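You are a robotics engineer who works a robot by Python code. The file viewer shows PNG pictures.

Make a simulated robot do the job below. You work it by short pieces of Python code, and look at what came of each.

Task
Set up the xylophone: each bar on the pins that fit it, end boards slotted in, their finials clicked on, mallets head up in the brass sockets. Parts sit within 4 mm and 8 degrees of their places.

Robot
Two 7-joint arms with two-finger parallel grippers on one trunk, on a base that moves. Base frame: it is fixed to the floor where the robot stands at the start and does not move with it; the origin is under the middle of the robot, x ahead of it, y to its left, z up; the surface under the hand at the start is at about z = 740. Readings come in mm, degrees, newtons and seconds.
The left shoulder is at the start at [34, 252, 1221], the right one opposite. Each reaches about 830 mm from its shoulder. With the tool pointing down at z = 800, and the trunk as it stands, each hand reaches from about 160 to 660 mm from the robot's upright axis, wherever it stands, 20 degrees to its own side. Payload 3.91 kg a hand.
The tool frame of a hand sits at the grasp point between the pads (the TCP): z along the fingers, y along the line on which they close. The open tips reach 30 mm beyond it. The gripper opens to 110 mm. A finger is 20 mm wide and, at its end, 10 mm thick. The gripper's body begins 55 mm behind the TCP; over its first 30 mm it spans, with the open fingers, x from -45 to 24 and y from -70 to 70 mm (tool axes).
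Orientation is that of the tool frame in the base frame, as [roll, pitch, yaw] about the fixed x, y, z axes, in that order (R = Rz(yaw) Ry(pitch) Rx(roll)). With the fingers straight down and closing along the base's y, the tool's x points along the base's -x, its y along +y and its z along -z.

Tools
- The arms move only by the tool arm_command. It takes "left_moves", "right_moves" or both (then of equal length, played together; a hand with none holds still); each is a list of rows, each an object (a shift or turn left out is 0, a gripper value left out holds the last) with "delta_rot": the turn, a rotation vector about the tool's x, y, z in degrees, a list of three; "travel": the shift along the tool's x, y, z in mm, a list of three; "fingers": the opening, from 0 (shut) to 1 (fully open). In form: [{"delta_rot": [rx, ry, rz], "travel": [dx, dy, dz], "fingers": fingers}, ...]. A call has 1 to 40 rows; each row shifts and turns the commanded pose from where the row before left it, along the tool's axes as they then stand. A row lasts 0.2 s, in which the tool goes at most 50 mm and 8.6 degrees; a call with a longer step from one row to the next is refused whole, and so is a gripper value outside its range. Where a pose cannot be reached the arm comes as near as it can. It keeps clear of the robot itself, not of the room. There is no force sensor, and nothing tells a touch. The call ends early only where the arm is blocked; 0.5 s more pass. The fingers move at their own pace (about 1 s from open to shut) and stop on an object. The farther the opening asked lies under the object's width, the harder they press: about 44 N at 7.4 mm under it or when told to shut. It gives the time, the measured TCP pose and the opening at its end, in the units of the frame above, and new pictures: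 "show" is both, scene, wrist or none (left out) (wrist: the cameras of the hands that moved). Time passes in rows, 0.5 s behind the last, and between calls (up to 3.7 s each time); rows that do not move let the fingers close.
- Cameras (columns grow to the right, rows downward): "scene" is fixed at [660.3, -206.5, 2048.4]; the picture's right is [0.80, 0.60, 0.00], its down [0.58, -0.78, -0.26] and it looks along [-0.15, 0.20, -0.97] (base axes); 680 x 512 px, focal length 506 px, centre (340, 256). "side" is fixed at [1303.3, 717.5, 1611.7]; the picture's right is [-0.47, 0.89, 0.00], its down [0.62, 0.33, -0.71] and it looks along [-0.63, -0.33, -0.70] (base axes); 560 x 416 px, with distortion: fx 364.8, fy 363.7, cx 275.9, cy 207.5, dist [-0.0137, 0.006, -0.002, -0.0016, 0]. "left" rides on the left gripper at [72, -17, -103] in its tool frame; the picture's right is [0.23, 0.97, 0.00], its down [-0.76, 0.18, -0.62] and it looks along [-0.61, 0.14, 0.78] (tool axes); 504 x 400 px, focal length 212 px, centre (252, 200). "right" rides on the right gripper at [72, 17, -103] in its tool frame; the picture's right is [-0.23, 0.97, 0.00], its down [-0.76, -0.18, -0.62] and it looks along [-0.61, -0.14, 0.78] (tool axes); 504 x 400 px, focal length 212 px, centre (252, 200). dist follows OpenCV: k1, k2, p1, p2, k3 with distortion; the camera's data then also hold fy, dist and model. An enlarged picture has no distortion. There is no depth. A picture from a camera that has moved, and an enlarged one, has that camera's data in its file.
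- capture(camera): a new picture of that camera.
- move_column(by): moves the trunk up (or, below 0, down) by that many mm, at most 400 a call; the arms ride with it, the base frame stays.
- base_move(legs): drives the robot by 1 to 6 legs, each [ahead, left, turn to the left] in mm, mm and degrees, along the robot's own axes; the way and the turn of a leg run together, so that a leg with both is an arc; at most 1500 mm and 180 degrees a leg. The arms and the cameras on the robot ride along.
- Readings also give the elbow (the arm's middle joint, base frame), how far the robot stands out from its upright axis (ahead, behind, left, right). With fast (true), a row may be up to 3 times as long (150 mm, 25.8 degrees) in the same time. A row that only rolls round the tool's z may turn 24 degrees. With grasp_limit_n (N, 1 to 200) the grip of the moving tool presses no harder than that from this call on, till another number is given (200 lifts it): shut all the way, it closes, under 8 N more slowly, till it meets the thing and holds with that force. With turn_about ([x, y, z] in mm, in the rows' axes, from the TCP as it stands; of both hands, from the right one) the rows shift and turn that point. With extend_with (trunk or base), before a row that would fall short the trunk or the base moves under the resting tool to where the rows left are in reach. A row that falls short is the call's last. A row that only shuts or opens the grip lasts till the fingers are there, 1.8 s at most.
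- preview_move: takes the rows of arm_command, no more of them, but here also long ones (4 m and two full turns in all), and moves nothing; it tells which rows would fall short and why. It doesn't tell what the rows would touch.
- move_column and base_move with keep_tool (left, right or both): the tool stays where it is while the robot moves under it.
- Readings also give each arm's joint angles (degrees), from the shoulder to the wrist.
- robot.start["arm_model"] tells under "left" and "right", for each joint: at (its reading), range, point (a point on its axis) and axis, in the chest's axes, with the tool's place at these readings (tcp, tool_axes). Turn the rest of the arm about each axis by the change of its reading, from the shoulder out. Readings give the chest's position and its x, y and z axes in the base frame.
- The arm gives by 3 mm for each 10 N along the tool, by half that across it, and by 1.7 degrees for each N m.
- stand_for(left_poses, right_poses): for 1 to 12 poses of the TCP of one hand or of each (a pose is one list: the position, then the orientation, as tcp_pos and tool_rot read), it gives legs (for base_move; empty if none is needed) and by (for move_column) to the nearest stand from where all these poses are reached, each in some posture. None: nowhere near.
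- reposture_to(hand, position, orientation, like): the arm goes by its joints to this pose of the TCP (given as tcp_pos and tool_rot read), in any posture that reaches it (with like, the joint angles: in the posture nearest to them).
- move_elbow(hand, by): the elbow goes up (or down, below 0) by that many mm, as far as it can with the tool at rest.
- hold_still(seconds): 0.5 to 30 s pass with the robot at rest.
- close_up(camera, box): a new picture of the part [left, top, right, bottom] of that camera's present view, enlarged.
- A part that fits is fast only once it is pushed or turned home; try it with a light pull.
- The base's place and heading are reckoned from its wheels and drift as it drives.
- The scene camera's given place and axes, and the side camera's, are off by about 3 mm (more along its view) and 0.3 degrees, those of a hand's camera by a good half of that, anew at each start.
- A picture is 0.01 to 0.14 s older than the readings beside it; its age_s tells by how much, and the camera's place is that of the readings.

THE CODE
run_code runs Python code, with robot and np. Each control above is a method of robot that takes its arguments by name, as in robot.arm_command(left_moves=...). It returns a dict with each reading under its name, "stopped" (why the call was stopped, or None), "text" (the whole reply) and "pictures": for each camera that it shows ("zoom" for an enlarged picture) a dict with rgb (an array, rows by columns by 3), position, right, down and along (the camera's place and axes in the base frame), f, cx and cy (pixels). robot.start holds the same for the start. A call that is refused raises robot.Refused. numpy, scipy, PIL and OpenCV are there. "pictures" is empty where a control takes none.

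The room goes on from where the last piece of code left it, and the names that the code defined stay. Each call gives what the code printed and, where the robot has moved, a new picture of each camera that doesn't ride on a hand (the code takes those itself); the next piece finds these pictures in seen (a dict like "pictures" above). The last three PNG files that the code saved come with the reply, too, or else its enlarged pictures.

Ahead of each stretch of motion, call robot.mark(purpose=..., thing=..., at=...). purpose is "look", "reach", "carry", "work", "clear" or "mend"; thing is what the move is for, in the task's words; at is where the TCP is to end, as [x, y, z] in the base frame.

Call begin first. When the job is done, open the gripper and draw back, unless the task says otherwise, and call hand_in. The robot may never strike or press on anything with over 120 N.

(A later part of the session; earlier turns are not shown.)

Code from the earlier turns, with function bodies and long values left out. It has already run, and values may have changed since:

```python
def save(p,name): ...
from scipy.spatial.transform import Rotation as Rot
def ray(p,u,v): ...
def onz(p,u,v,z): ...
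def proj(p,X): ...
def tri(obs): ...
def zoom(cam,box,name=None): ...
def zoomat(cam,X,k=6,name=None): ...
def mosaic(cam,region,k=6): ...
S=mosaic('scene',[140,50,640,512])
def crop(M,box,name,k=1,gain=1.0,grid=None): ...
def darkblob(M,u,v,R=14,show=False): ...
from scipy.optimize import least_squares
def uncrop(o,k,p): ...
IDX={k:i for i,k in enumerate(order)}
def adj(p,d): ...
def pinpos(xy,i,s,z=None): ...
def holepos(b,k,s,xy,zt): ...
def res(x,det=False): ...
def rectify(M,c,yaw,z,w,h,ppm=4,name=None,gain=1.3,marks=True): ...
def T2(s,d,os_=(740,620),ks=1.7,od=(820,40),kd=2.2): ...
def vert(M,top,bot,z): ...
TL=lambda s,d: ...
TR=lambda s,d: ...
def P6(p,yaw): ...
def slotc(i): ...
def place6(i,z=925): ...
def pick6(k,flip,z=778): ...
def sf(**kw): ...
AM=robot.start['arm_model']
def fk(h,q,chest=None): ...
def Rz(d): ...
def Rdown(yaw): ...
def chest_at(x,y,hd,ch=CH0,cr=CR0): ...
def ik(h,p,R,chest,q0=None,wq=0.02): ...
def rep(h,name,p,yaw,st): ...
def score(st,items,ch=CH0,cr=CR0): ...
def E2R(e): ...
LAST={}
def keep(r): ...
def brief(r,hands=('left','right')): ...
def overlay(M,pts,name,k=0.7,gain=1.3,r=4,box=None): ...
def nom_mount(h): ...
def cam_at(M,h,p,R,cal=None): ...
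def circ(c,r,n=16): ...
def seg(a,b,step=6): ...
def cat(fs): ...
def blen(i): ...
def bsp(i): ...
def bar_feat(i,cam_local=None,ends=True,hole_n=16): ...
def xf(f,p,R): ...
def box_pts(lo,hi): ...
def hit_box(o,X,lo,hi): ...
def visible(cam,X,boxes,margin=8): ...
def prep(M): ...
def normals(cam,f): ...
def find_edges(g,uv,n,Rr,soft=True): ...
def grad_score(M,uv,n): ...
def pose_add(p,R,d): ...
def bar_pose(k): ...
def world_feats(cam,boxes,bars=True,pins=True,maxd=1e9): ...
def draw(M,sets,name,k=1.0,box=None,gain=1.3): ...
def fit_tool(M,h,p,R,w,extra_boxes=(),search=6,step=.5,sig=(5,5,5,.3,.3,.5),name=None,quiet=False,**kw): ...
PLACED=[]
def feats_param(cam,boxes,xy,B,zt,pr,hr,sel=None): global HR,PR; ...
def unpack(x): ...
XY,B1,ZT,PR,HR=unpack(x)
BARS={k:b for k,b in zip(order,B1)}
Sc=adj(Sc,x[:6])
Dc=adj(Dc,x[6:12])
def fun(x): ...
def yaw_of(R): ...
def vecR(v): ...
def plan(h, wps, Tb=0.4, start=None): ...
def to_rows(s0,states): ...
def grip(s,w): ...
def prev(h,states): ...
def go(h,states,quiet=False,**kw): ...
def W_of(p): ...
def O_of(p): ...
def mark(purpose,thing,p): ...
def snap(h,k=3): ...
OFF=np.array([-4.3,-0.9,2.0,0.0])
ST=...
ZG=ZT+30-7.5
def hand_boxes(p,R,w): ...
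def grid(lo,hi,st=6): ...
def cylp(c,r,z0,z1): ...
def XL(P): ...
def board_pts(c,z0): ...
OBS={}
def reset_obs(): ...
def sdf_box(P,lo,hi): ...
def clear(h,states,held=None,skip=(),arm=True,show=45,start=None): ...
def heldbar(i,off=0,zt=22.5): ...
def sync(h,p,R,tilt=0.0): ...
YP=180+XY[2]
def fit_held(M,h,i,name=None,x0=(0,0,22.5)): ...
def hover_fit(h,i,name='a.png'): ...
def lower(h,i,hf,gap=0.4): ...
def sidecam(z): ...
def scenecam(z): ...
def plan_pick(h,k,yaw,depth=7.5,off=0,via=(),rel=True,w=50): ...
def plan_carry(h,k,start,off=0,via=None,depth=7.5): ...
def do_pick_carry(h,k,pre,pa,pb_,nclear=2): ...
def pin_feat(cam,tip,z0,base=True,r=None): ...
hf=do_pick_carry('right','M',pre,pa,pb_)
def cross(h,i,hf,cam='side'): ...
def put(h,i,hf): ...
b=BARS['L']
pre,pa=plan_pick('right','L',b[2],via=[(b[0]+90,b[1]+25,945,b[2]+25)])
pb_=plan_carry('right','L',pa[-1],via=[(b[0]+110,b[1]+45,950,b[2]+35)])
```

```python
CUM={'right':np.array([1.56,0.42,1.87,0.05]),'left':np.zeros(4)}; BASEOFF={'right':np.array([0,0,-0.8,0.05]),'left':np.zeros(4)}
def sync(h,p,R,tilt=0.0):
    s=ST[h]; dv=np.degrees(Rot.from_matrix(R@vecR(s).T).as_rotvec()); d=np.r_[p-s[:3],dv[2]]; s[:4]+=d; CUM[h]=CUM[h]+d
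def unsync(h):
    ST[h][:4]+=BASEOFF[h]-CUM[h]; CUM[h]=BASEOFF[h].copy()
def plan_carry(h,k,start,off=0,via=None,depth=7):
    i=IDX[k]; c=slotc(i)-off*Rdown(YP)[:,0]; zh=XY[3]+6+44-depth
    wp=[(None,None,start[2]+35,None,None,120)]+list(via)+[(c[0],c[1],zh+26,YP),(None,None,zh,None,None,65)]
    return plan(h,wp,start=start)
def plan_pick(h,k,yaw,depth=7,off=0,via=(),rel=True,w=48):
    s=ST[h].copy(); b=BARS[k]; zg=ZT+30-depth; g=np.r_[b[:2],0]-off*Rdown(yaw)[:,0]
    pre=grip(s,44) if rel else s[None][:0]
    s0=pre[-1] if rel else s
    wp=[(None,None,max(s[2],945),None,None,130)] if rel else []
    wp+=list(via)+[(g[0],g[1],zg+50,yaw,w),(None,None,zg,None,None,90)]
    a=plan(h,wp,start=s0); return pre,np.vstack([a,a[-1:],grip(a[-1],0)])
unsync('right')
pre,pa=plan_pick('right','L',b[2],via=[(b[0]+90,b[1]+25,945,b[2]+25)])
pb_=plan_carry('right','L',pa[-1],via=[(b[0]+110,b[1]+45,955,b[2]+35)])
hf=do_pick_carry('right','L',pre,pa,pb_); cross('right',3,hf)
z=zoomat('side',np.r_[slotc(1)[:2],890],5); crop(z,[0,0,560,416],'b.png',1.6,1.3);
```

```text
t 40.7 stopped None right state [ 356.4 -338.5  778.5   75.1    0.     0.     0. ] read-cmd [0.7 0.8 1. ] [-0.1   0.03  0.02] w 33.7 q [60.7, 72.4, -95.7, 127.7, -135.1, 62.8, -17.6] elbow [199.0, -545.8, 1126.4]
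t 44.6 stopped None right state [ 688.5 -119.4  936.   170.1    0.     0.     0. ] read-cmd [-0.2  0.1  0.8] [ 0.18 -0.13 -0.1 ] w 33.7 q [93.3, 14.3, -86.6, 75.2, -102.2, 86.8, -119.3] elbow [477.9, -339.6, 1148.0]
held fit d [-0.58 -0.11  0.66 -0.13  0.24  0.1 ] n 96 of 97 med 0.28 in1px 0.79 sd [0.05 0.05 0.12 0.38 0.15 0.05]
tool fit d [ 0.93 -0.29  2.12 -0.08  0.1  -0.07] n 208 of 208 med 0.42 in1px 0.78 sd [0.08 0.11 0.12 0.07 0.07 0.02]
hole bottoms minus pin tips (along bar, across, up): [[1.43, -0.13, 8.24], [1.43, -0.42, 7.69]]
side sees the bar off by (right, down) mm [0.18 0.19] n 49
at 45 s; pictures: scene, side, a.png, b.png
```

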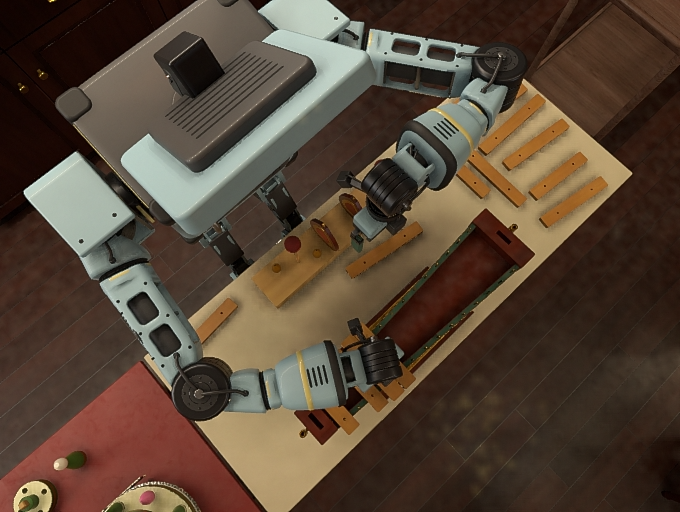

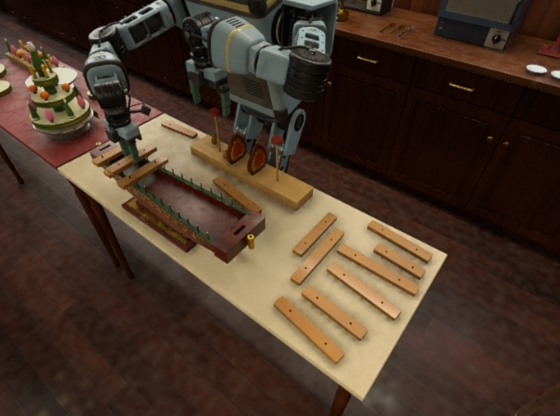

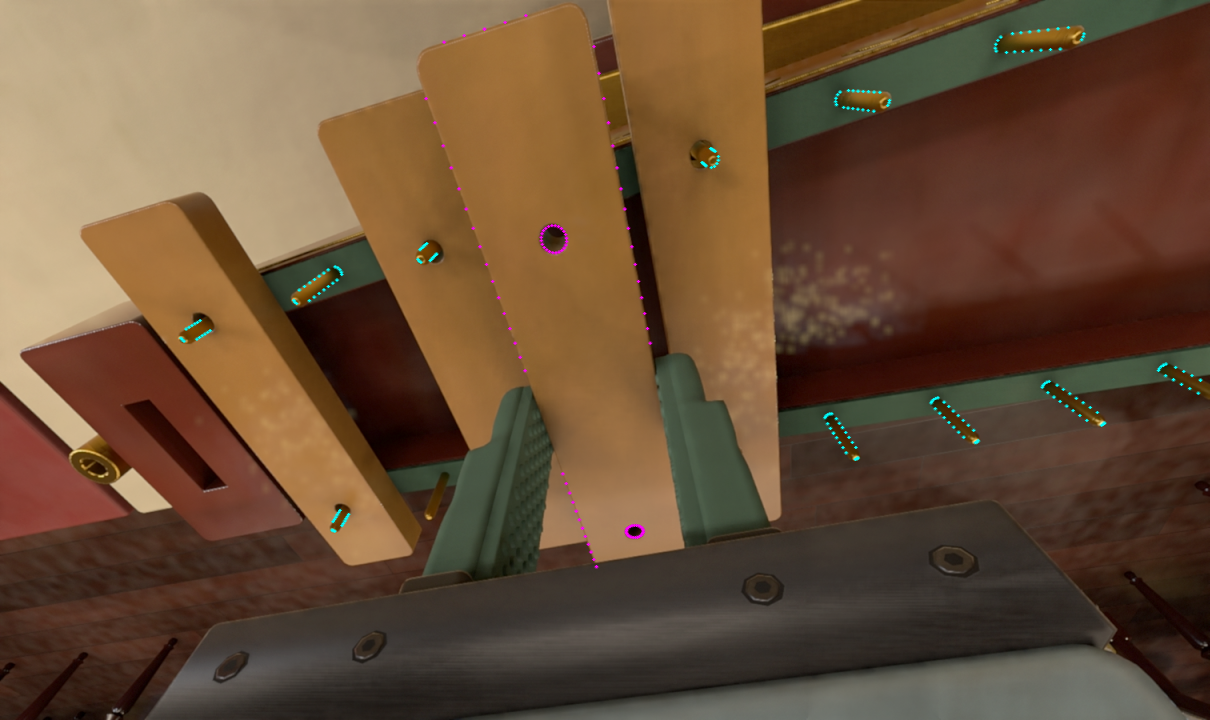

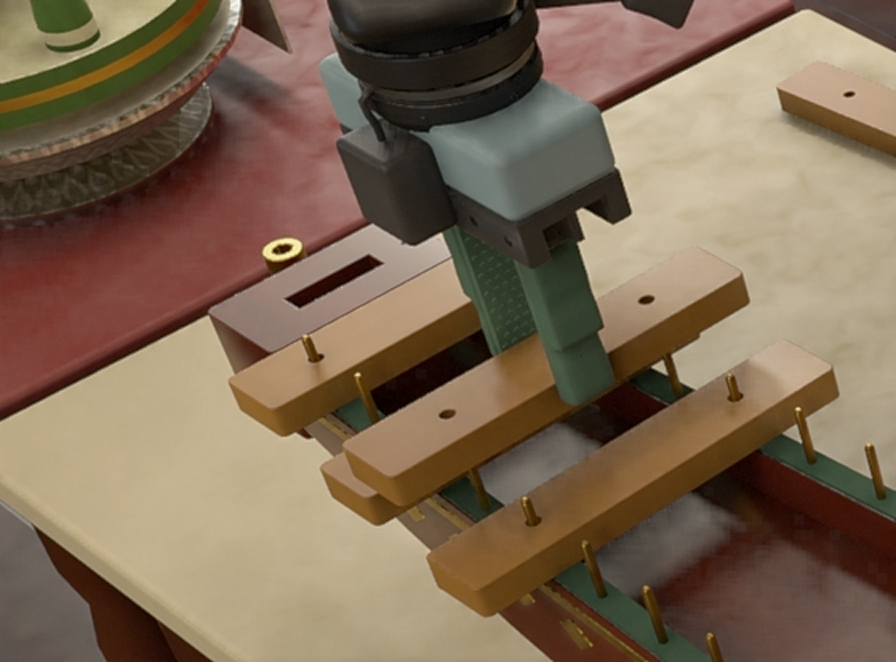

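```python
ok=put('right',3,hf); unsync('right')
b=BARS['K']
pre,pa=plan_pick('right','K',b[2],via=[(b[0]+110,b[1]+0,945,b[2]+22)])
clear('right',pa,skip=['barK'],start=pre[-1])
pb_=plan_carry('right','K',pa[-1],via=[(b[0]+130,b[1]+20,955,b[2]+32)])
clear('right',pb_,heldbar(5),skip=['barK'],start=pa[-1]);
r=prev('right',np.vstack([pre,pa]))
```

```text
correct [-1.36  0.51] yaw 0.18 down 26.3 left to slide 8.1
t 45.8 stopped None right state [ 688.1 -119.2  911.8  170.2    0.     0.     0. ] read-cmd [-0.6 -0.8  0.6] [ 0.08 -0.12 -0.3 ] w 33.5 q [91.2, 13.9, -87.8, 73.9, -103.6, 84.5, -119.7] elbow [475.9, -333.1, 1137.9]
held fit d [-0.06 -0.01 -0.23  0.09  0.49  0.1 ] n 95 of 98 med 0.51 in1px 0.79 sd [0.04 0.05 0.14 0.34 0.17 0.07]
slip in the fingers [-0.06 -0.01 -0.23] [ 0.22  0.25 -0.01]
tool fit d [-0.15 -0.32  0.69 -0.05  0.13 -0.23] n 202 of 202 med 0.38 in1px 0.77 sd [0.04 0.07 0.08 0.05 0.06 0.02]
clear(20 rows): set2/tip -1@0; set4/tip -1@0; set3/tip 5@0; pins/tip 22@3.5; set2/fin 24@0; set4/fin 24@0; set3/fin 25@0; body/tip 32@0; pins/fin 32@0; set0/tip 36@5
clear(18 rows): pins/hel 6@18; set4/hel 20@18; set4/tip 26@18; body/hel 33@18; pins/tip 37@13; set0/hel 40@9.5; set2/hel 42@11; set3/hel 42@11.5; set3/tip 44@18
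preview 21 right hand would fall short: row 13, 14, 15 (row 13: joint 4 at its end (1 is at the shoulder); short by 41.0 mm and 6.0 degrees; another posture of the arm reaches the last pose; with extend_with the robot looks for a place from which the rows are in reach)
at 46 s; pictures: scene, side, b.png
```

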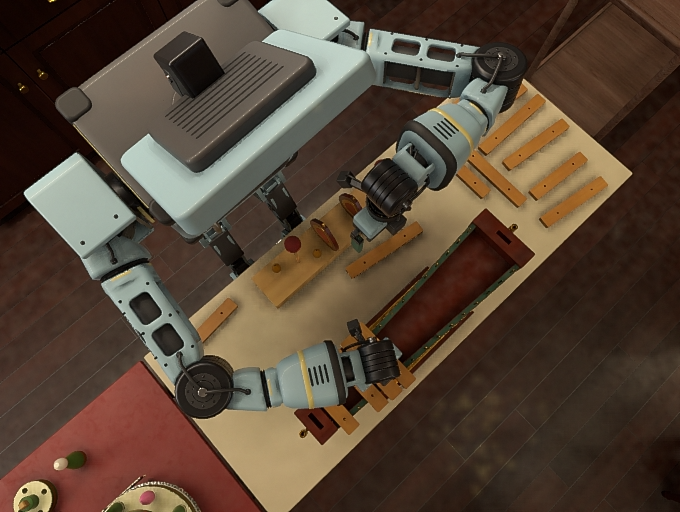

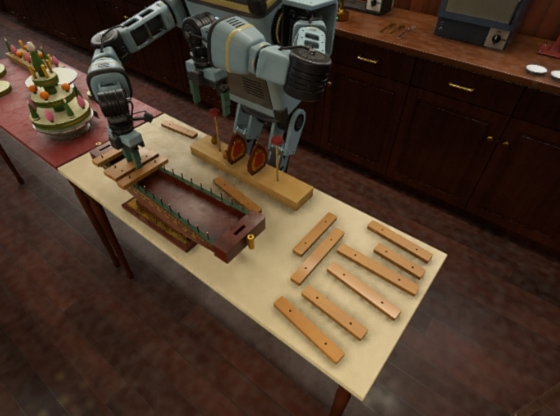

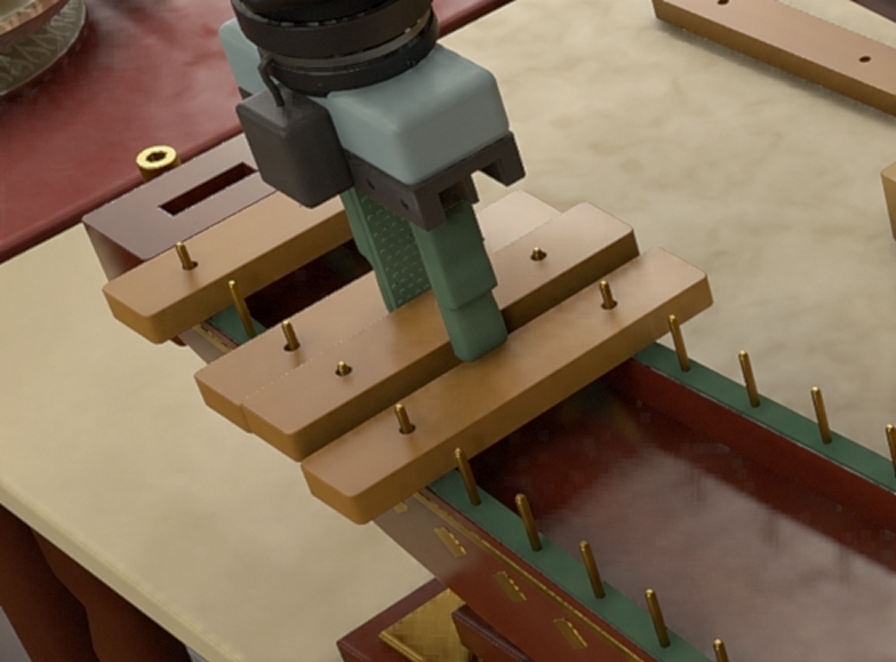

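```python
zg=ZT+30-7
pre=grip(ST['right'],44)
a=plan('right',[(None,None,945,None,None,130),(540,-230,945,b[2]+42),(400,-275,850,b[2]+4),(b[0],b[1],zg+27,b[2],48,170),(None,None,zg,None,None,60)],start=pre[-1])
pa=np.vstack([a,a[-1:],grip(a[-1],0)])
c=slotc(5); zh=XY[3]+6+44-7
pb_=plan('right',[(None,None,zg+20,None,None,70),(390,-278,850,b[2]+4),(520,-220,960,b[2]+42),(c[0],c[1],zh+26,YP),(None,None,zh,None,None,65)],start=pa[-1])
clear('right',pa,skip=['barK'],start=pre[-1]);clear('right',pb_,heldbar(5),skip=['barK'],start=pa[-1]);
r=prev('right',np.vstack([pre,pa,pb_])[:40]); print(pa[-8:].round(1))
```

```text
clear(21 rows): set2/tip -1@0; set4/tip -1@0; set3/tip 5@0; pins/tip 22@5; set2/fin 24@0; set4/fin 24@0; set3/fin 25@0; body/tip 32@0; pins/fin 32@0; set0/tip 35@5.5
clear(19 rows): pins/hel 6@19; set4/hel 20@19; set4/tip 26@19; body/hel 33@19; pins/tip 38@13; set0/hel 41@10.5; set2/hel 44@12; set3/hel 44@12.5; set3/tip 44@19
preview 40 every row is in reach
[[ 351.4 -278.4  828.4   87.     0.     0.    45.9]
 [ 321.8 -280.4  815.    85.8    0.     0.    47.1]
 [ 303.5 -281.7  802.2   85.1    0.     0.    47.9]
 [ 299.8 -281.9  790.3   85.     0.     0.    48. ]
 [ 299.8 -281.9  781.5   85.     0.     0.    48. ]
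 [ 299.8 -281.9  778.5   85.     0.     0.    48. ]
 [ 299.8 -281.9  778.5   85.     0.     0.    48. ]
 [ 299.8 -281.9  778.5   85.     0.     0.     0. ]]
at 46 s; pictures: scene, side
```

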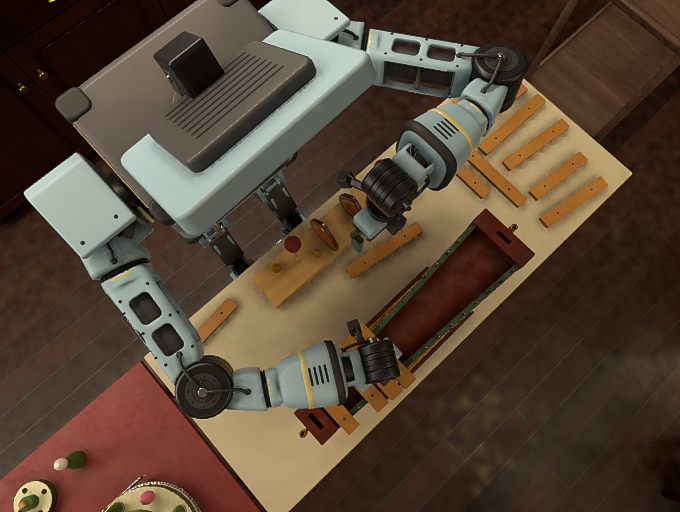

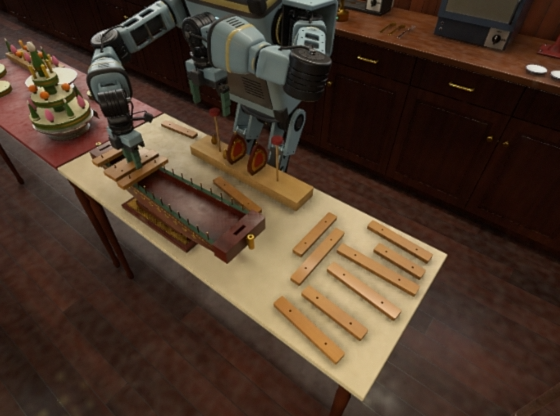

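```python
hf=do_pick_carry('right','K',pre,pa,pb_); cross('right',5,hf)
z=zoomat('side',np.r_[slotc(3)[:2],890],5); crop(z,[0,0,560,416],'b.png',1.6,1.3);
```

```text
t 51.6 stopped None right state [ 299.8 -281.9  778.5   85.     0.     0.     0. ] read-cmd [-1.5  0.2  1.6] [ 0.1  -0.01 -0.07] w 33.4 q [54.7, 69.3, -100.3, 137.2, -149.1, 68.7, -13.1] elbow [203.8, -541.4, 1106.1]
t 55.8 stopped None right state [702.3 -40.6 936.  170.1   0.    0.    0. ] read-cmd [ 1.2  0.2 -0.7] [-0.03 -0.2  -0.3 ] w 33.4 q [93.5, 0.9, -87.1, 62.6, -102.5, 86.4, -118.2] elbow [492.3, -257.6, 1147.0]
held fit d [ 0.07 -0.16  2.33 -0.57 -0.21  0.1 ] n 95 of 95 med 0.48 in1px 0.77 sd [0.15 0.06 0.3  1.22 0.23 0.06]
tool fit d [ 1.12  0.34  2.02 -0.2   0.09 -0.25] n 252 of 263 med 0.38 in1px 0.79 sd [0.07 0.09 0.08 0.04 0.07 0.01]
hole bottoms minus pin tips (along bar, across, up): [[1.0, 0.68, 6.05], [0.99, 0.05, 6.33]]
side sees the bar off by (right, down) mm [0.23 0.53] n 48
at 56 s; pictures: scene, side, a.png, b.png
```

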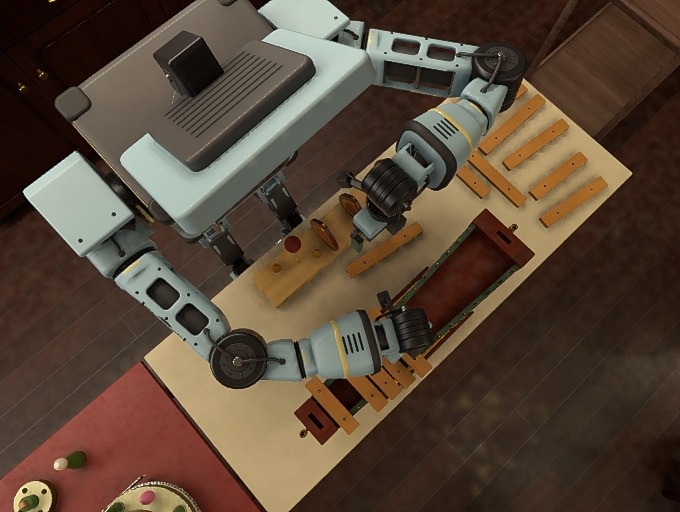

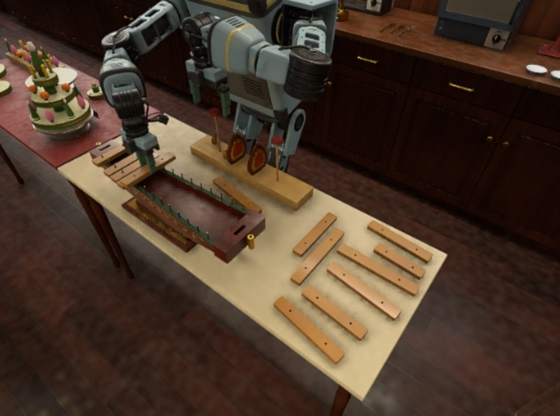

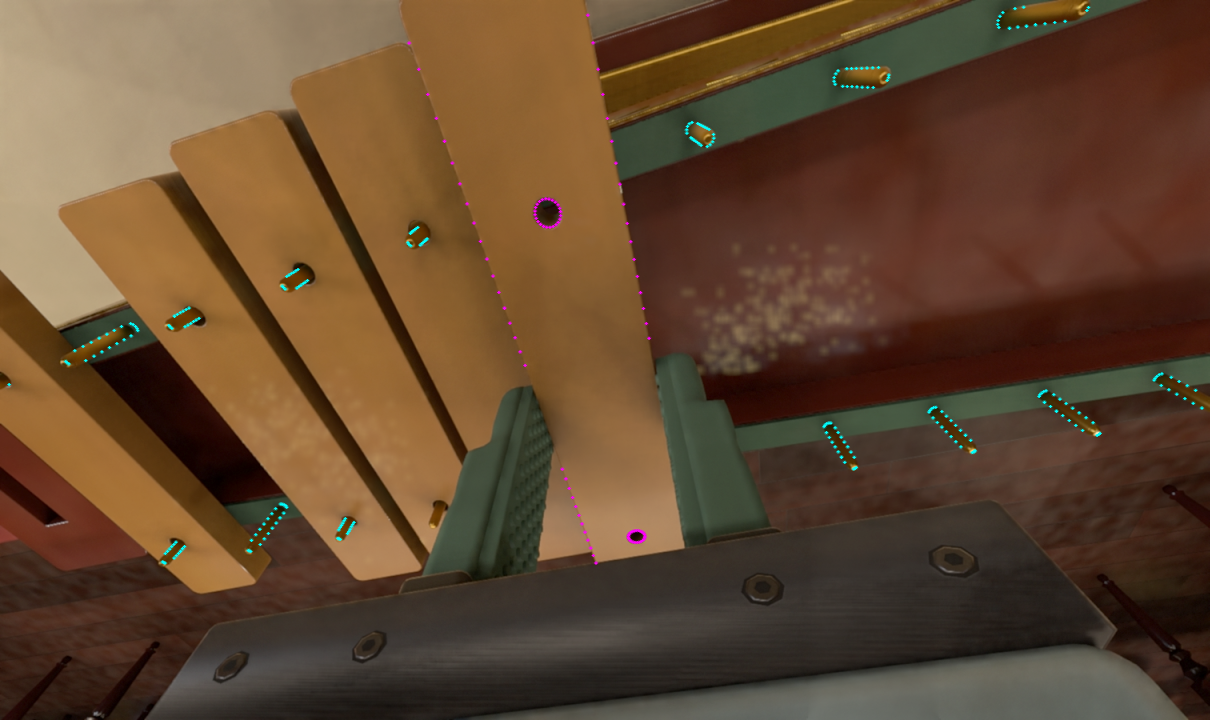

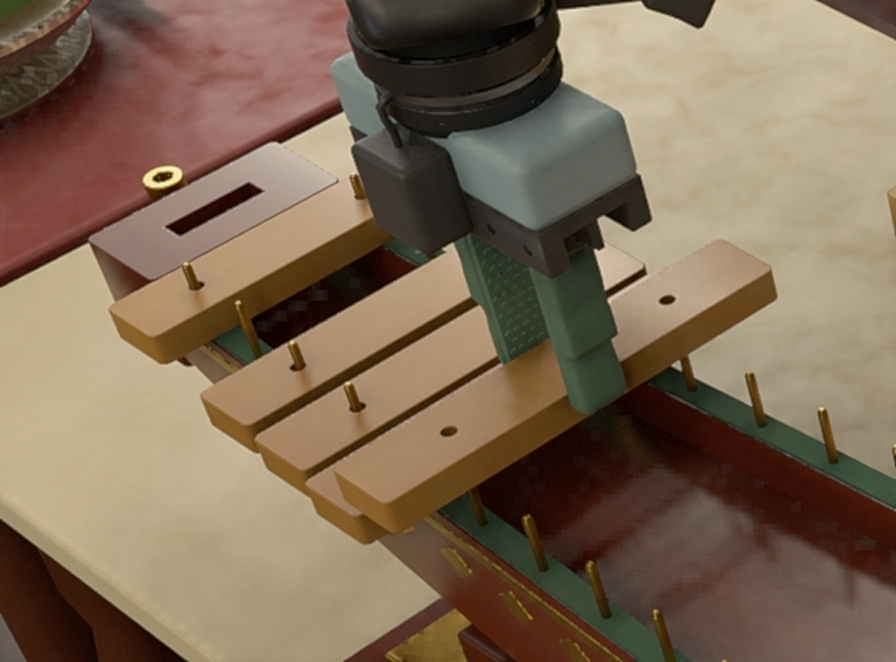

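```python
ok=put('right',5,hf); unsync('right')
pre=grip(ST['right'],44)
pk=plan('right',[(None,None,950,None,None,130),(505,-315,1050,170,60)],start=pre[-1])
clear('right',pk,start=pre[-1])
b=BARS['I']; sv=ST['right'].copy(); ST['right']=pk[-1].copy()
pl_=plan('left',[(b[0]+10,b[1]-4,935,180+b[2],48),(b[0],b[1],ZG+70,180+b[2]),(None,None,ZG+30,None,None,110)])
clear('left',np.vstack([pl_,pl_[-1]-[0,0,30,0,0,0,0]]),skip=['barI'],show=70); ST['right']=sv
r=prev('left',pl_)
```

```text
correct [-1.04 -0.19] yaw 0.35 down 26.2 left to slide 6.5
t 57.2 stopped None right state [702.4 -40.4 911.8 170.2   0.    0.    0. ] read-cmd [-2.2 -1.2  1.5] [ 0.08 -0.12  0.1 ] w 33.4 q [91.5, 0.6, -88.3, 61.3, -103.6, 84.2, -119.3] elbow [490.2, -259.3, 1140.8]
held fit d [-0.  0. -0.  0. -0.  0.] n 94 of 96 med 0.77 in1px 0.64 sd [0.14 0.06 0.25 0.3  0.21 0.07]
slip in the fingers [-0.  0.  0.] [ 0.57  0.21 -0.1 ]
tool fit d [-0.36 -0.79  0.5   0.03 -0.03  0.12] n 247 of 248 med 0.33 in1px 0.82 sd [0.04 0.05 0.05 0.03 0.05 0.01]
clear(12 rows): set4/tip -1@0; set5/tip 5@0; set4/fin 24@0; set5/fin 25@0; set3/tip 31@0; set3/fin 34@0; body/tip 36@0; pins/fin 37@0; pins/tip 38@1.5
clear(17 rows): malL/arm -37@17; boardL/bod 2@17; boardL/wri 26@17; rack/fin 29@17; boardL/fin 31@16; rack/tip 36@16; boardL/tip 38@15; body/bod 47@17; boardL/arm 48@17; malL/bod 49@13; pins/bod 52@13.5; rack/bod 53@17; body/wri 59@17; malL/wri 60@15; boardR/cam 61@17; boardR/wri 61@17; pins/wri 67@17; body/fin 68@17
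preview 16 every row is in reach
at 57 s; pictures: scene, side, b.png
```

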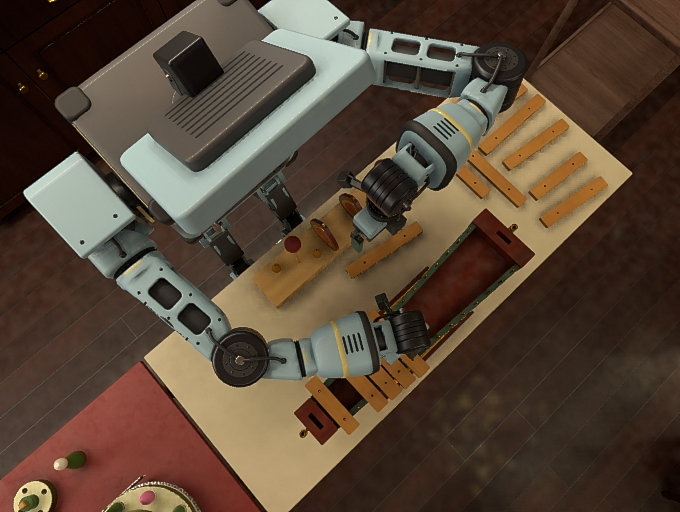

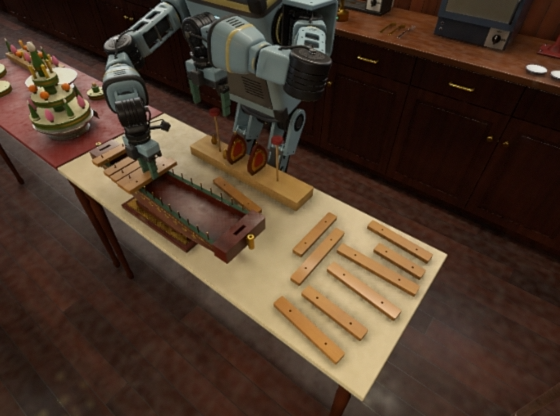

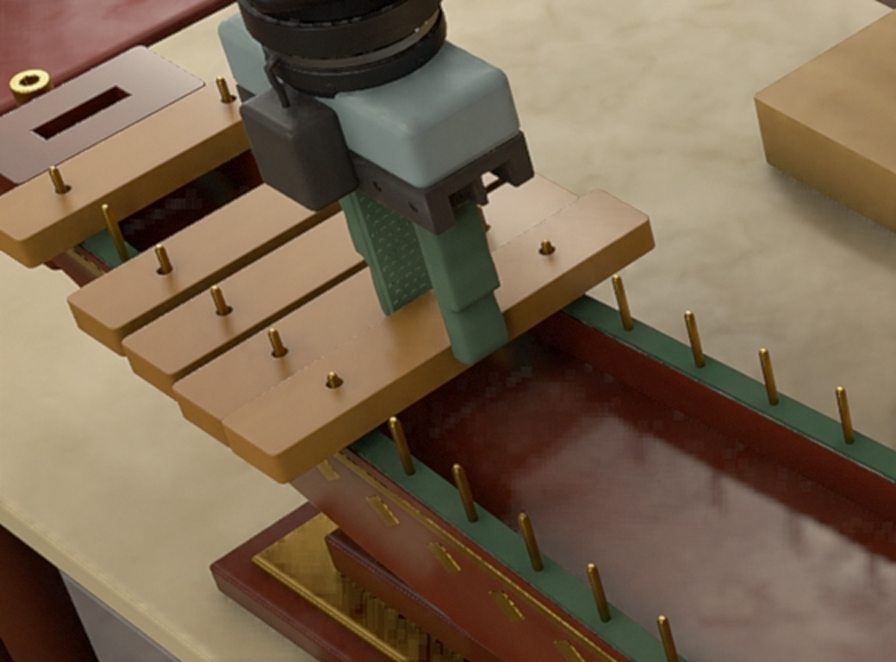

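```python
mark('clear','bar',pk[-1]); go('right',np.vstack([pre,pk]))
for d,s in [((795,143),(62,465)),((945,192),(112,425)),((738,480),(115,532)),((885,520),(160,497))]:
    print(*tri([(Sc,s[0]/.45,s[1]/.45),(Dc,*uncrop((820,40),2.2,d))]))
z=zoom('side',[200,70,330,200]);crop(z,[0,0,560,416],'a.png',2,1.5); z=zoom('scene',[170,150,330,300]);crop(z,[0,0,680,512],'b.png',1.7,1.5)
crop(S,[0,500,950,1450],'c.png',1.2,1.5);
```

```text
t 60.6 stopped None right state [ 505. -315. 1050.  170.    0.    0.   60.] read-cmd [ 2.1 -0.5  1. ] [ 0.14 -0.33 -0.1 ] w 59.1 q [98.2, 61.9, -77.4, 124.3, -90.2, 96.4, -118.0] elbow [297.9, -536.2, 1201.6]
[  -6.25 -131.86  709.89] [3.4225551228376876, 3.4225551228376725]
[  4.59 -66.09 712.22] [6.3085704033281775, 6.308570403328119]
[  28.23 -146.82  580.53] [5.565709194759864, 5.5657091947597825]
[ 39.4  -82.03 586.86] [11.467622789216955, 11.467622789217005]
at 61 s; pictures: scene, side, a.png, b.png, c.png
```

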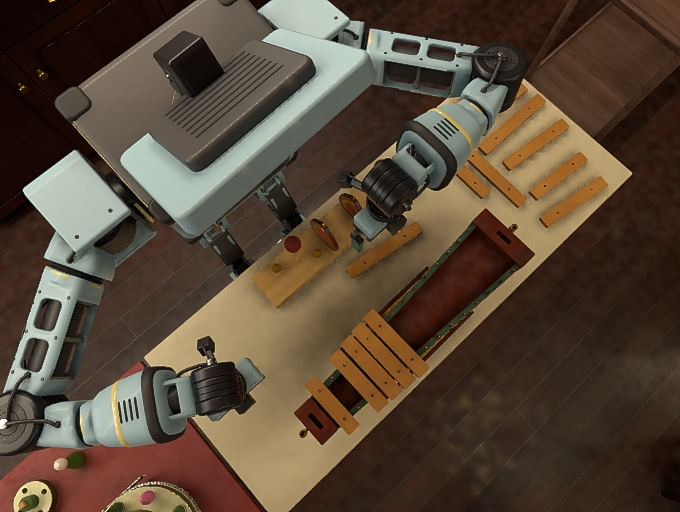

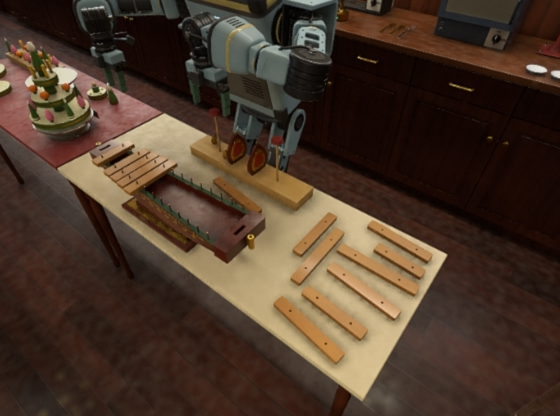

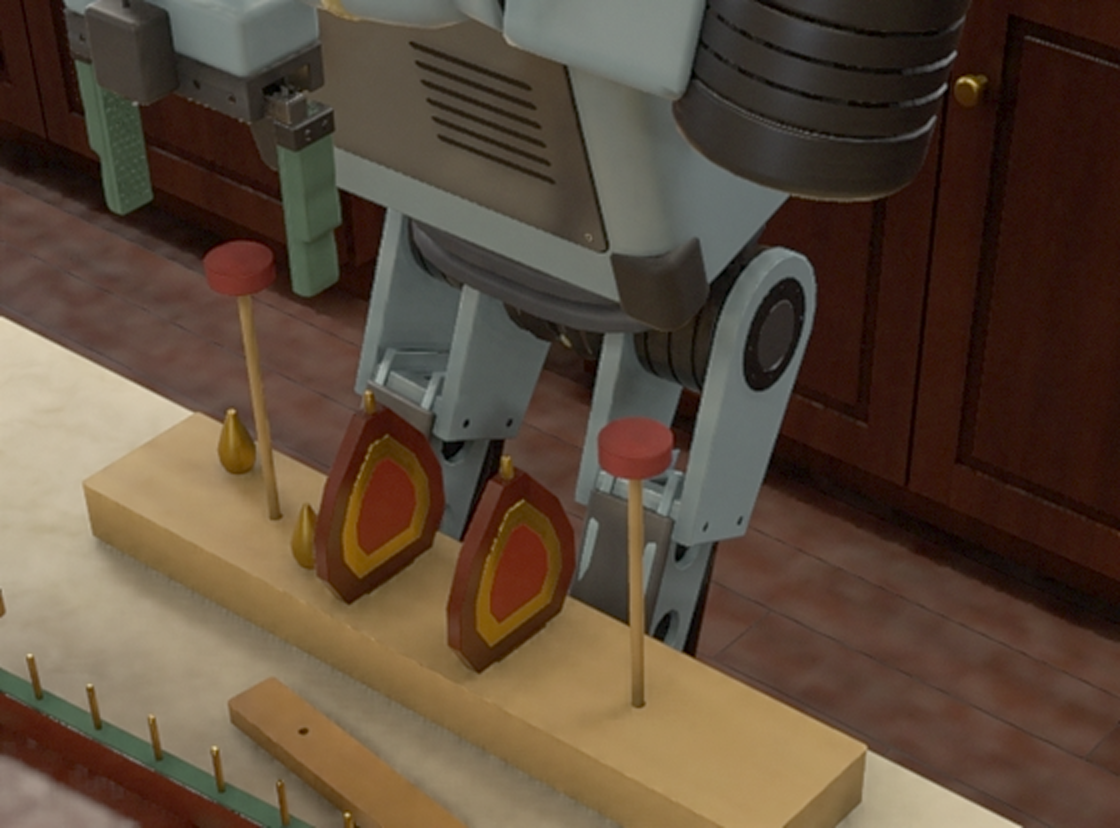

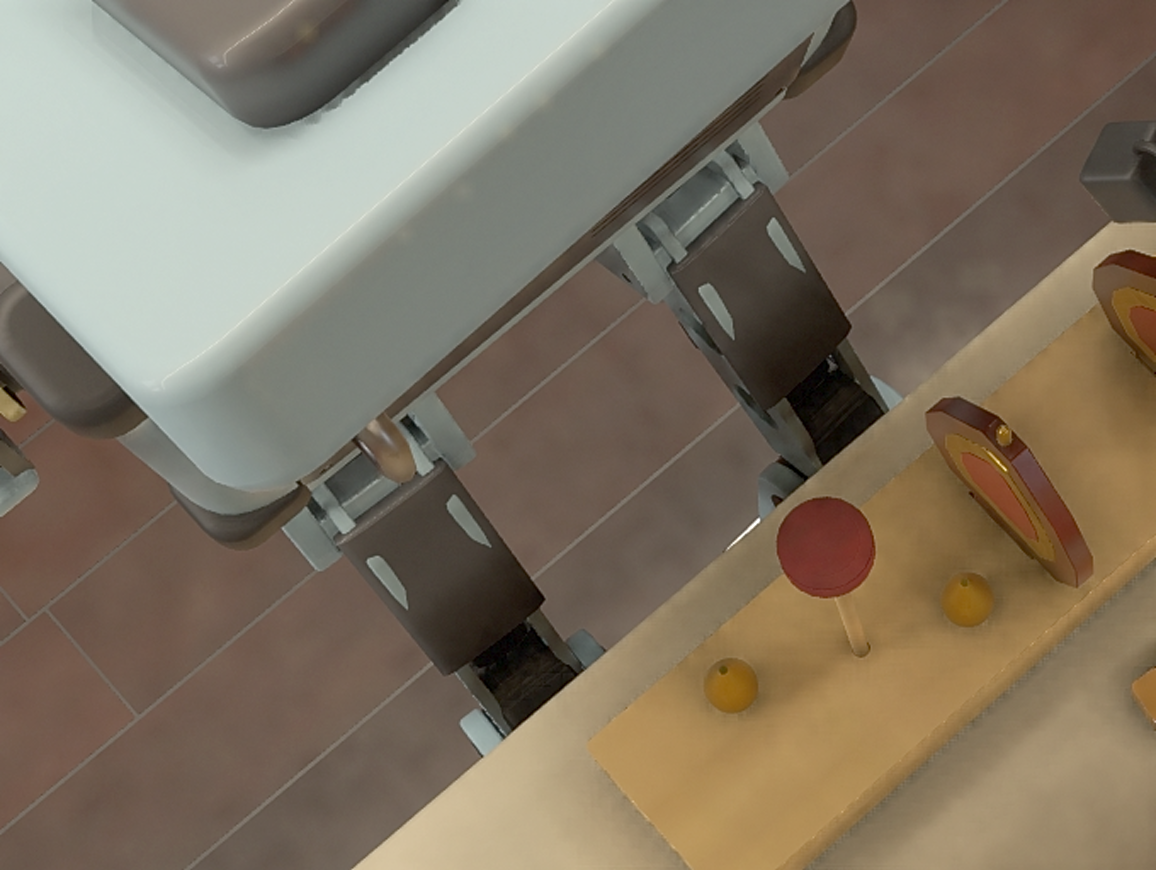

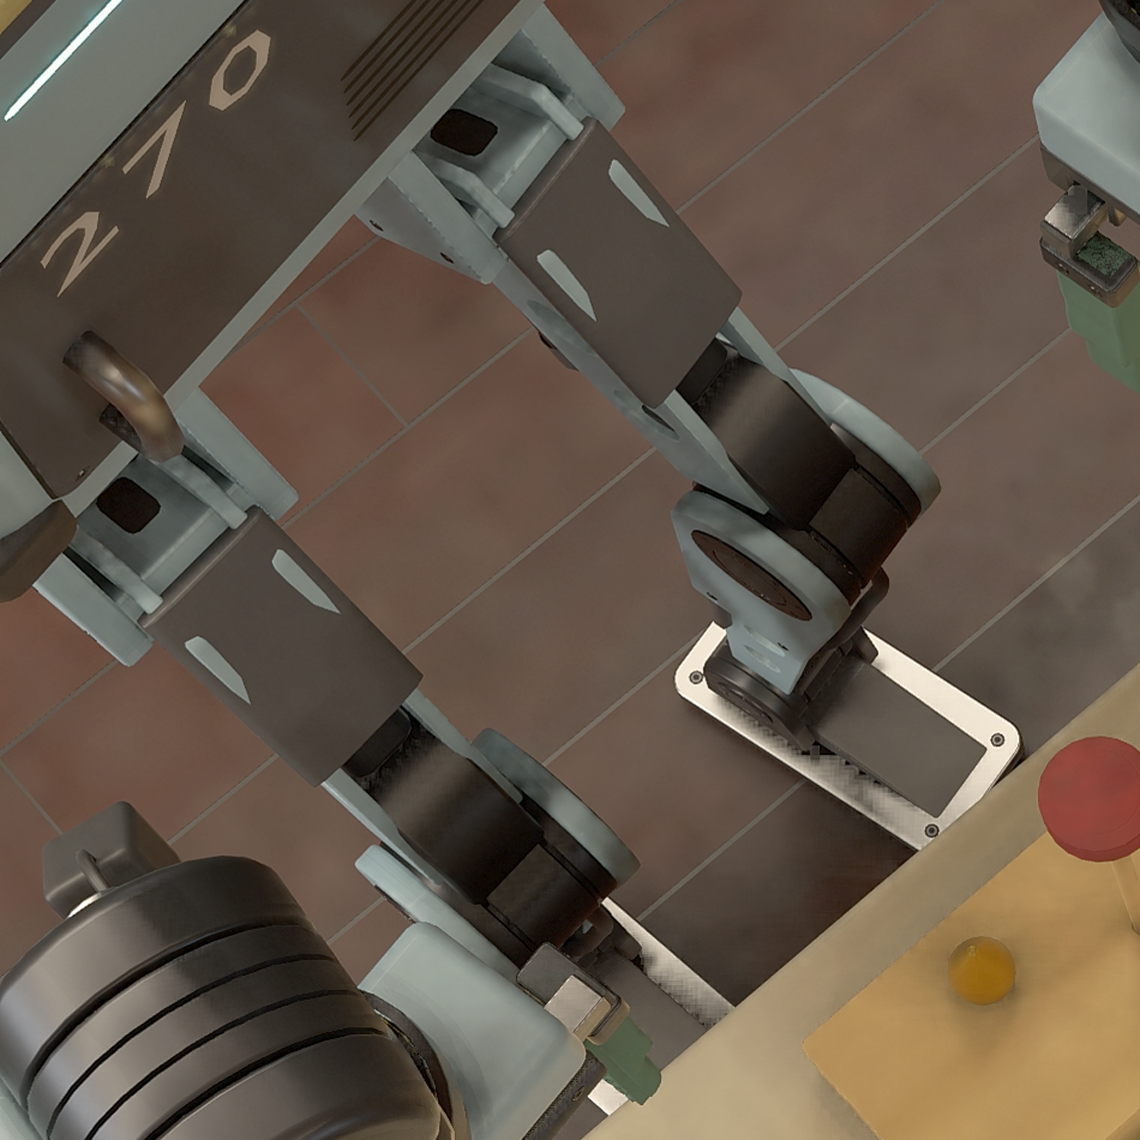

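```python
it2=[('left',k,[*BARS[k][:2],778],BARS[k][2]+180) for k in 'ABCDEFGHI']+[('left',i,[*slotc(i)[:2],910],170) for i in (6,7,13)]
for st in [(235,200,-20),(245,220,-20),(245,220,-24),(240,200,-24)]:
    score(st,it2); ch=chest_at(*st)
    q,e,m,d=ik('left',[*BARS['I'][:2],778],Rdown(251),ch); a=ch[0]+ch[1]@fk('left',q)[2][3][0]; b_=np.r_[BARS['I'][:2],968]; P=OBS['malL']
    a2=a-[0,0,50]; t=np.clip((P-a2)@(b_-a2)/np.dot(b_-a2,b_-a2),0,1); print('   elbow',a.round(),'forearm axis to mallet',np.linalg.norm(P-a2-t[:,None]*(b_-a2),axis=1).min().round(), 'thigh room',(((np.array([217,-434.5])-(np.array(st[:2])+Rz(st[2])[:2,:2]@[10,155]))@np.array([.9827,-.185]))).round())
```

```text
(235, 200, -20) A:406/31 B:449/42 C:448/41 D:497/55 E:554/57 F:603/49 G:399/30 H:340/17 I:411/6 6:568/25 7:544/33 13:448/34
   elbow [433. 441. 897.] forearm axis to mallet 47.0 thigh room 65.0
(245, 220, -20) A:389/28 B:431/37 C:430/37 D:480/50 E:539/57 F:589/50 G:388/27 H:331/15 I:420/6 6:577/22 7:552/29 13:446/34
   elbow [428. 438. 893.] forearm axis to mallet 45.0 thigh room 59.0
(245, 220, -24) A:390/16 B:431/37 C:427/36 D:474/48 E:529/62 F:578/53 G:378/25 H:322/13 I:408/5 6:561/28 7:535/33 13:429/34
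   elbow [420. 434. 890.] forearm axis to mallet 43.0 thigh room 48.0
(240, 200, -24) A:406/20 B:447/41 C:441/40 D:488/52 E:541/62 F:588/53 G:387/27 H:328/15 I:397/5 6:549/32 7:524/33 13:426/34
   elbow [423. 435. 891.] forearm axis to mallet 44.0 thigh room 49.0
at 61 s; pictures: none, as the robot has not moved
```

```python
def ik_q3(h,p,R,chest,q3,q0):
    cp,cR=chest; pl=cR.T@(np.asarray(p)-cp); Rl=cR.T@R; q=np.array(q0,float); q[2]=q3; idx=[0,1,3,4,5,6]
    for it in range(60):
        P,Q,pts=fk(h,q); e=np.r_[pl-P,200*Rot.from_matrix(Rl@Q.T).as_rotvec()]
        if np.linalg.norm(e)<.01: break
        J=np.array([np.r_[np.cross(a,P-o),200*a] for o,a in pts]).T[:,idx]; dq=J.T@np.linalg.solve(J@J.T+4*np.eye(6),e); q[idx]+=np.degrees(dq*min(1,.3/np.abs(dq).max()))
    return q,np.linalg.norm(e)
def scan(h,p,yaw,st,obs,rng):
    ch=chest_at(*st); q=ik(h,p,Rdown(yaw),ch)[0]; rg=np.array(AM[h]['range'])
    for q3 in rng:
        qq,e=ik_q3(h,p,Rdown(yaw),ch,q3,q); pts=[ch[0]+ch[1]@o for o,_ in fk(h,qq)[2]]; a,b_=pts[4],pts[5]; P=OBS[obs]
        t=np.clip((P-a)@(b_-a)/np.dot(b_-a,b_-a),-.5,1); print('  q',qq.round(),'margin %.0f'%np.minimum(qq-rg[:,0],rg[:,1]-qq).min(),'elbow',pts[3].round(),'axis dist %.0f'%np.linalg.norm(P-a-t[:,None]*(b_-a),axis=1).min(),'' if e<1 else 'X')
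for st in [(174,26,-10.2),(240,210,-21),(215,100,-20)]:
    print(st); scan('left',[*BARS['I'][:2],778],251,st,'malL',[-70,-80,-90,-100,-110,-120,-135])
```

```text
(174, 26, -10.2)
  q [ 50.  44. -70. 114.  46. -86. 146.] margin 26 elbow [ 440.  449. 1012.] axis dist 60 
  q [ 58.  46. -80. 114.  49. -81. 150.] margin 22 elbow [ 462.  451. 1036.] axis dist 72 
  q [ 66.  46. -90. 114.  52. -76. 154.] margin 18 elbow [ 482.  449. 1059.] axis dist 84 
  q [  74.   46. -100.  114.   55.  -71.  158.] margin 14 elbow [ 501.  444. 1083.] axis dist 93 
  q [  83.   44. -110.  114.   57.  -66.  162.] margin 10 elbow [ 519.  435. 1108.] axis dist 102 
  q [  90.   41. -120.  114.   59.  -60.  166.] margin 6 elbow [ 537.  421. 1134.] axis dist 110 
  q [ 102.   35. -135.  114.   62.  -50.  173.] margin -1 elbow [ 562.  387. 1177.] axis dist 122 
(240, 210, -21)
  q [ 45.  22. -70. 111.  35. -99. 166.] margin 6 elbow [548. 468. 946.] axis dist 94 
  q [ 53.  24. -80. 111.  41. -93. 173.] margin -1 elbow [584. 466. 973.] axis dist 105 
  q [ 62.  25. -90. 111.  46. -87. 179.] margin -7 elbow [ 615.  458. 1004.] axis dist 114 
  q [  71.   24. -100.  111.   51.  -81.  185.] margin -13 elbow [ 641.  444. 1037.] axis dist 121 
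  q [  80.   22. -110.  111.   55.  -73.  190.] margin -18 elbow [ 662.  425. 1072.] axis dist 126 
  q [  89.   18. -120.  111.   59.  -65.  196.] margin -24 elbow [ 676.  398. 1111.] axis dist 129 
  q [ 102.    9. -135.  111.   65.  -50.  205.] margin -33 elbow [ 681.  343. 1174.] axis dist 129 
(215, 100, -20)
  q [ 44.  42. -70. 121.  40. -90. 162.] margin 10 elbow [527. 468. 989.] axis dist 89 
  q [ 52.  43. -80. 121.  43. -86. 167.] margin 5 elbow [ 554.  466. 1013.] axis dist 99 
  q [ 61.  44. -90. 121.  45. -81. 172.] margin -0 elbow [ 577.  459. 1036.] axis dist 107 
  q [  70.   43. -100.  121.   48.  -76.  177.] margin -5 elbow [ 599.  449. 1061.] axis dist 114 
  q [  78.   42. -110.  121.   50.  -71.  182.] margin -10 elbow [ 619.  435. 1087.] axis dist 120 
  q [  87.   39. -120.  121.   52.  -65.  187.] margin -15 elbow [ 637.  415. 1114.] axis dist 125 
  q [  99.   31. -135.  121.   53.  -55.  196.] margin -24 elbow [ 659.  371. 1161.] axis dist 129
at 61 s; pictures: none, as the robot has not moved
```

```python
def base_to(x_,y_,hd):
    bx,by,bh=LAST['robot x, y, heading']; p=W_of([bx,by,0]); h0=bh+OFF[3]; turn=hd-h0
    d=Rz(-(h0+turn/2))@np.array([x_-p[0],y_-p[1],0]); leg=[float(round(d[0],1)),float(round(d[1],1)),float(round(turn,1))]; print('leg',leg)
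    before={h:(np.array(LAST[h+'_tcp_pos']),LAST[h+'_tool_rot'][2]) for h in ST}
    r=robot.base_move(legs=[leg]); keep(r); print(r['text'])
    for h in ST:
        ST[h][:3]=W_of(r[h+'_tcp_pos']); ST[h][3]=(r[h+'_tool_rot'][2]+OFF[3])%360
    return r
mark('reach','bars on the left of the table',[590,250,1097])
r=base_to(240,210,-21)
M=mosaic('left',[0,0,504,260],k=3); s=ST['left']
pl,Rl_,_=fit_tool(M,'left',s[:3],vecR(s),110,search=12,step=.75,name='a.png',sig=(9,9,3,.3,.3,1))
M=mosaic('right',[0,0,504,260],k=3); s=ST['right']
pr,Rr_,_=fit_tool(M,'right',s[:3],vecR(s),60,search=12,step=.75,name='b.png',sig=(9,9,3,.3,.3,1))
```

```text
leg [13.7, 195.0, -10.8]
t: 63.1
left_tcp_pos: [611.1, 220.3, 1094.9]
left_tool_rot: [-179.9, 0.0, 159.6]
left_grip_width: 110.0
left_joint angles: [109.9, 39.6, -81.2, 128.5, 99.3, -96.9, 89.8]
left_elbow: [688.1, 518.2, 1247.2]
right_tcp_pos: [510.0, -182.0, 1047.8]
right_tool_rot: [179.8, 0.1, 159.3]
right_grip_width: 59.1
right_joint angles: [98.2, 61.9, -77.5, 124.2, -90.2, 96.5, -118.0]
right_elbow: [260.9, -360.2, 1201.4]
trunk travel left (down, up): [-475.0, 39.0]
robot x, y, heading: [243.5, 212.4, -20.3]
stands out: [436.0, 280.0, 507.0, 602.0]
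chest position: [259.5, 206.5, 1227.5]
chest axes: [[0.8995, -0.3365, -0.2787], [0.3507, 0.9365, 0.0009], [0.2607, -0.0985, 0.9604]]
tool fit d [ 1.12 -0.85  0.38  0.04 -0.16 -0.31] n 729 of 730 med 0.22 in1px 0.98 sd [0.16 0.1  0.08 0.01 0.03 0.01]
tool fit d [ 0.71 -1.09  0.48 -0.06 -0.13  0.07] n 233 of 236 med 0.16 in1px 0.95 sd [0.29 0.29 0.35 0.07 0.09 0.03]
at 63 s; pictures: scene, side, a.png, b.png
```

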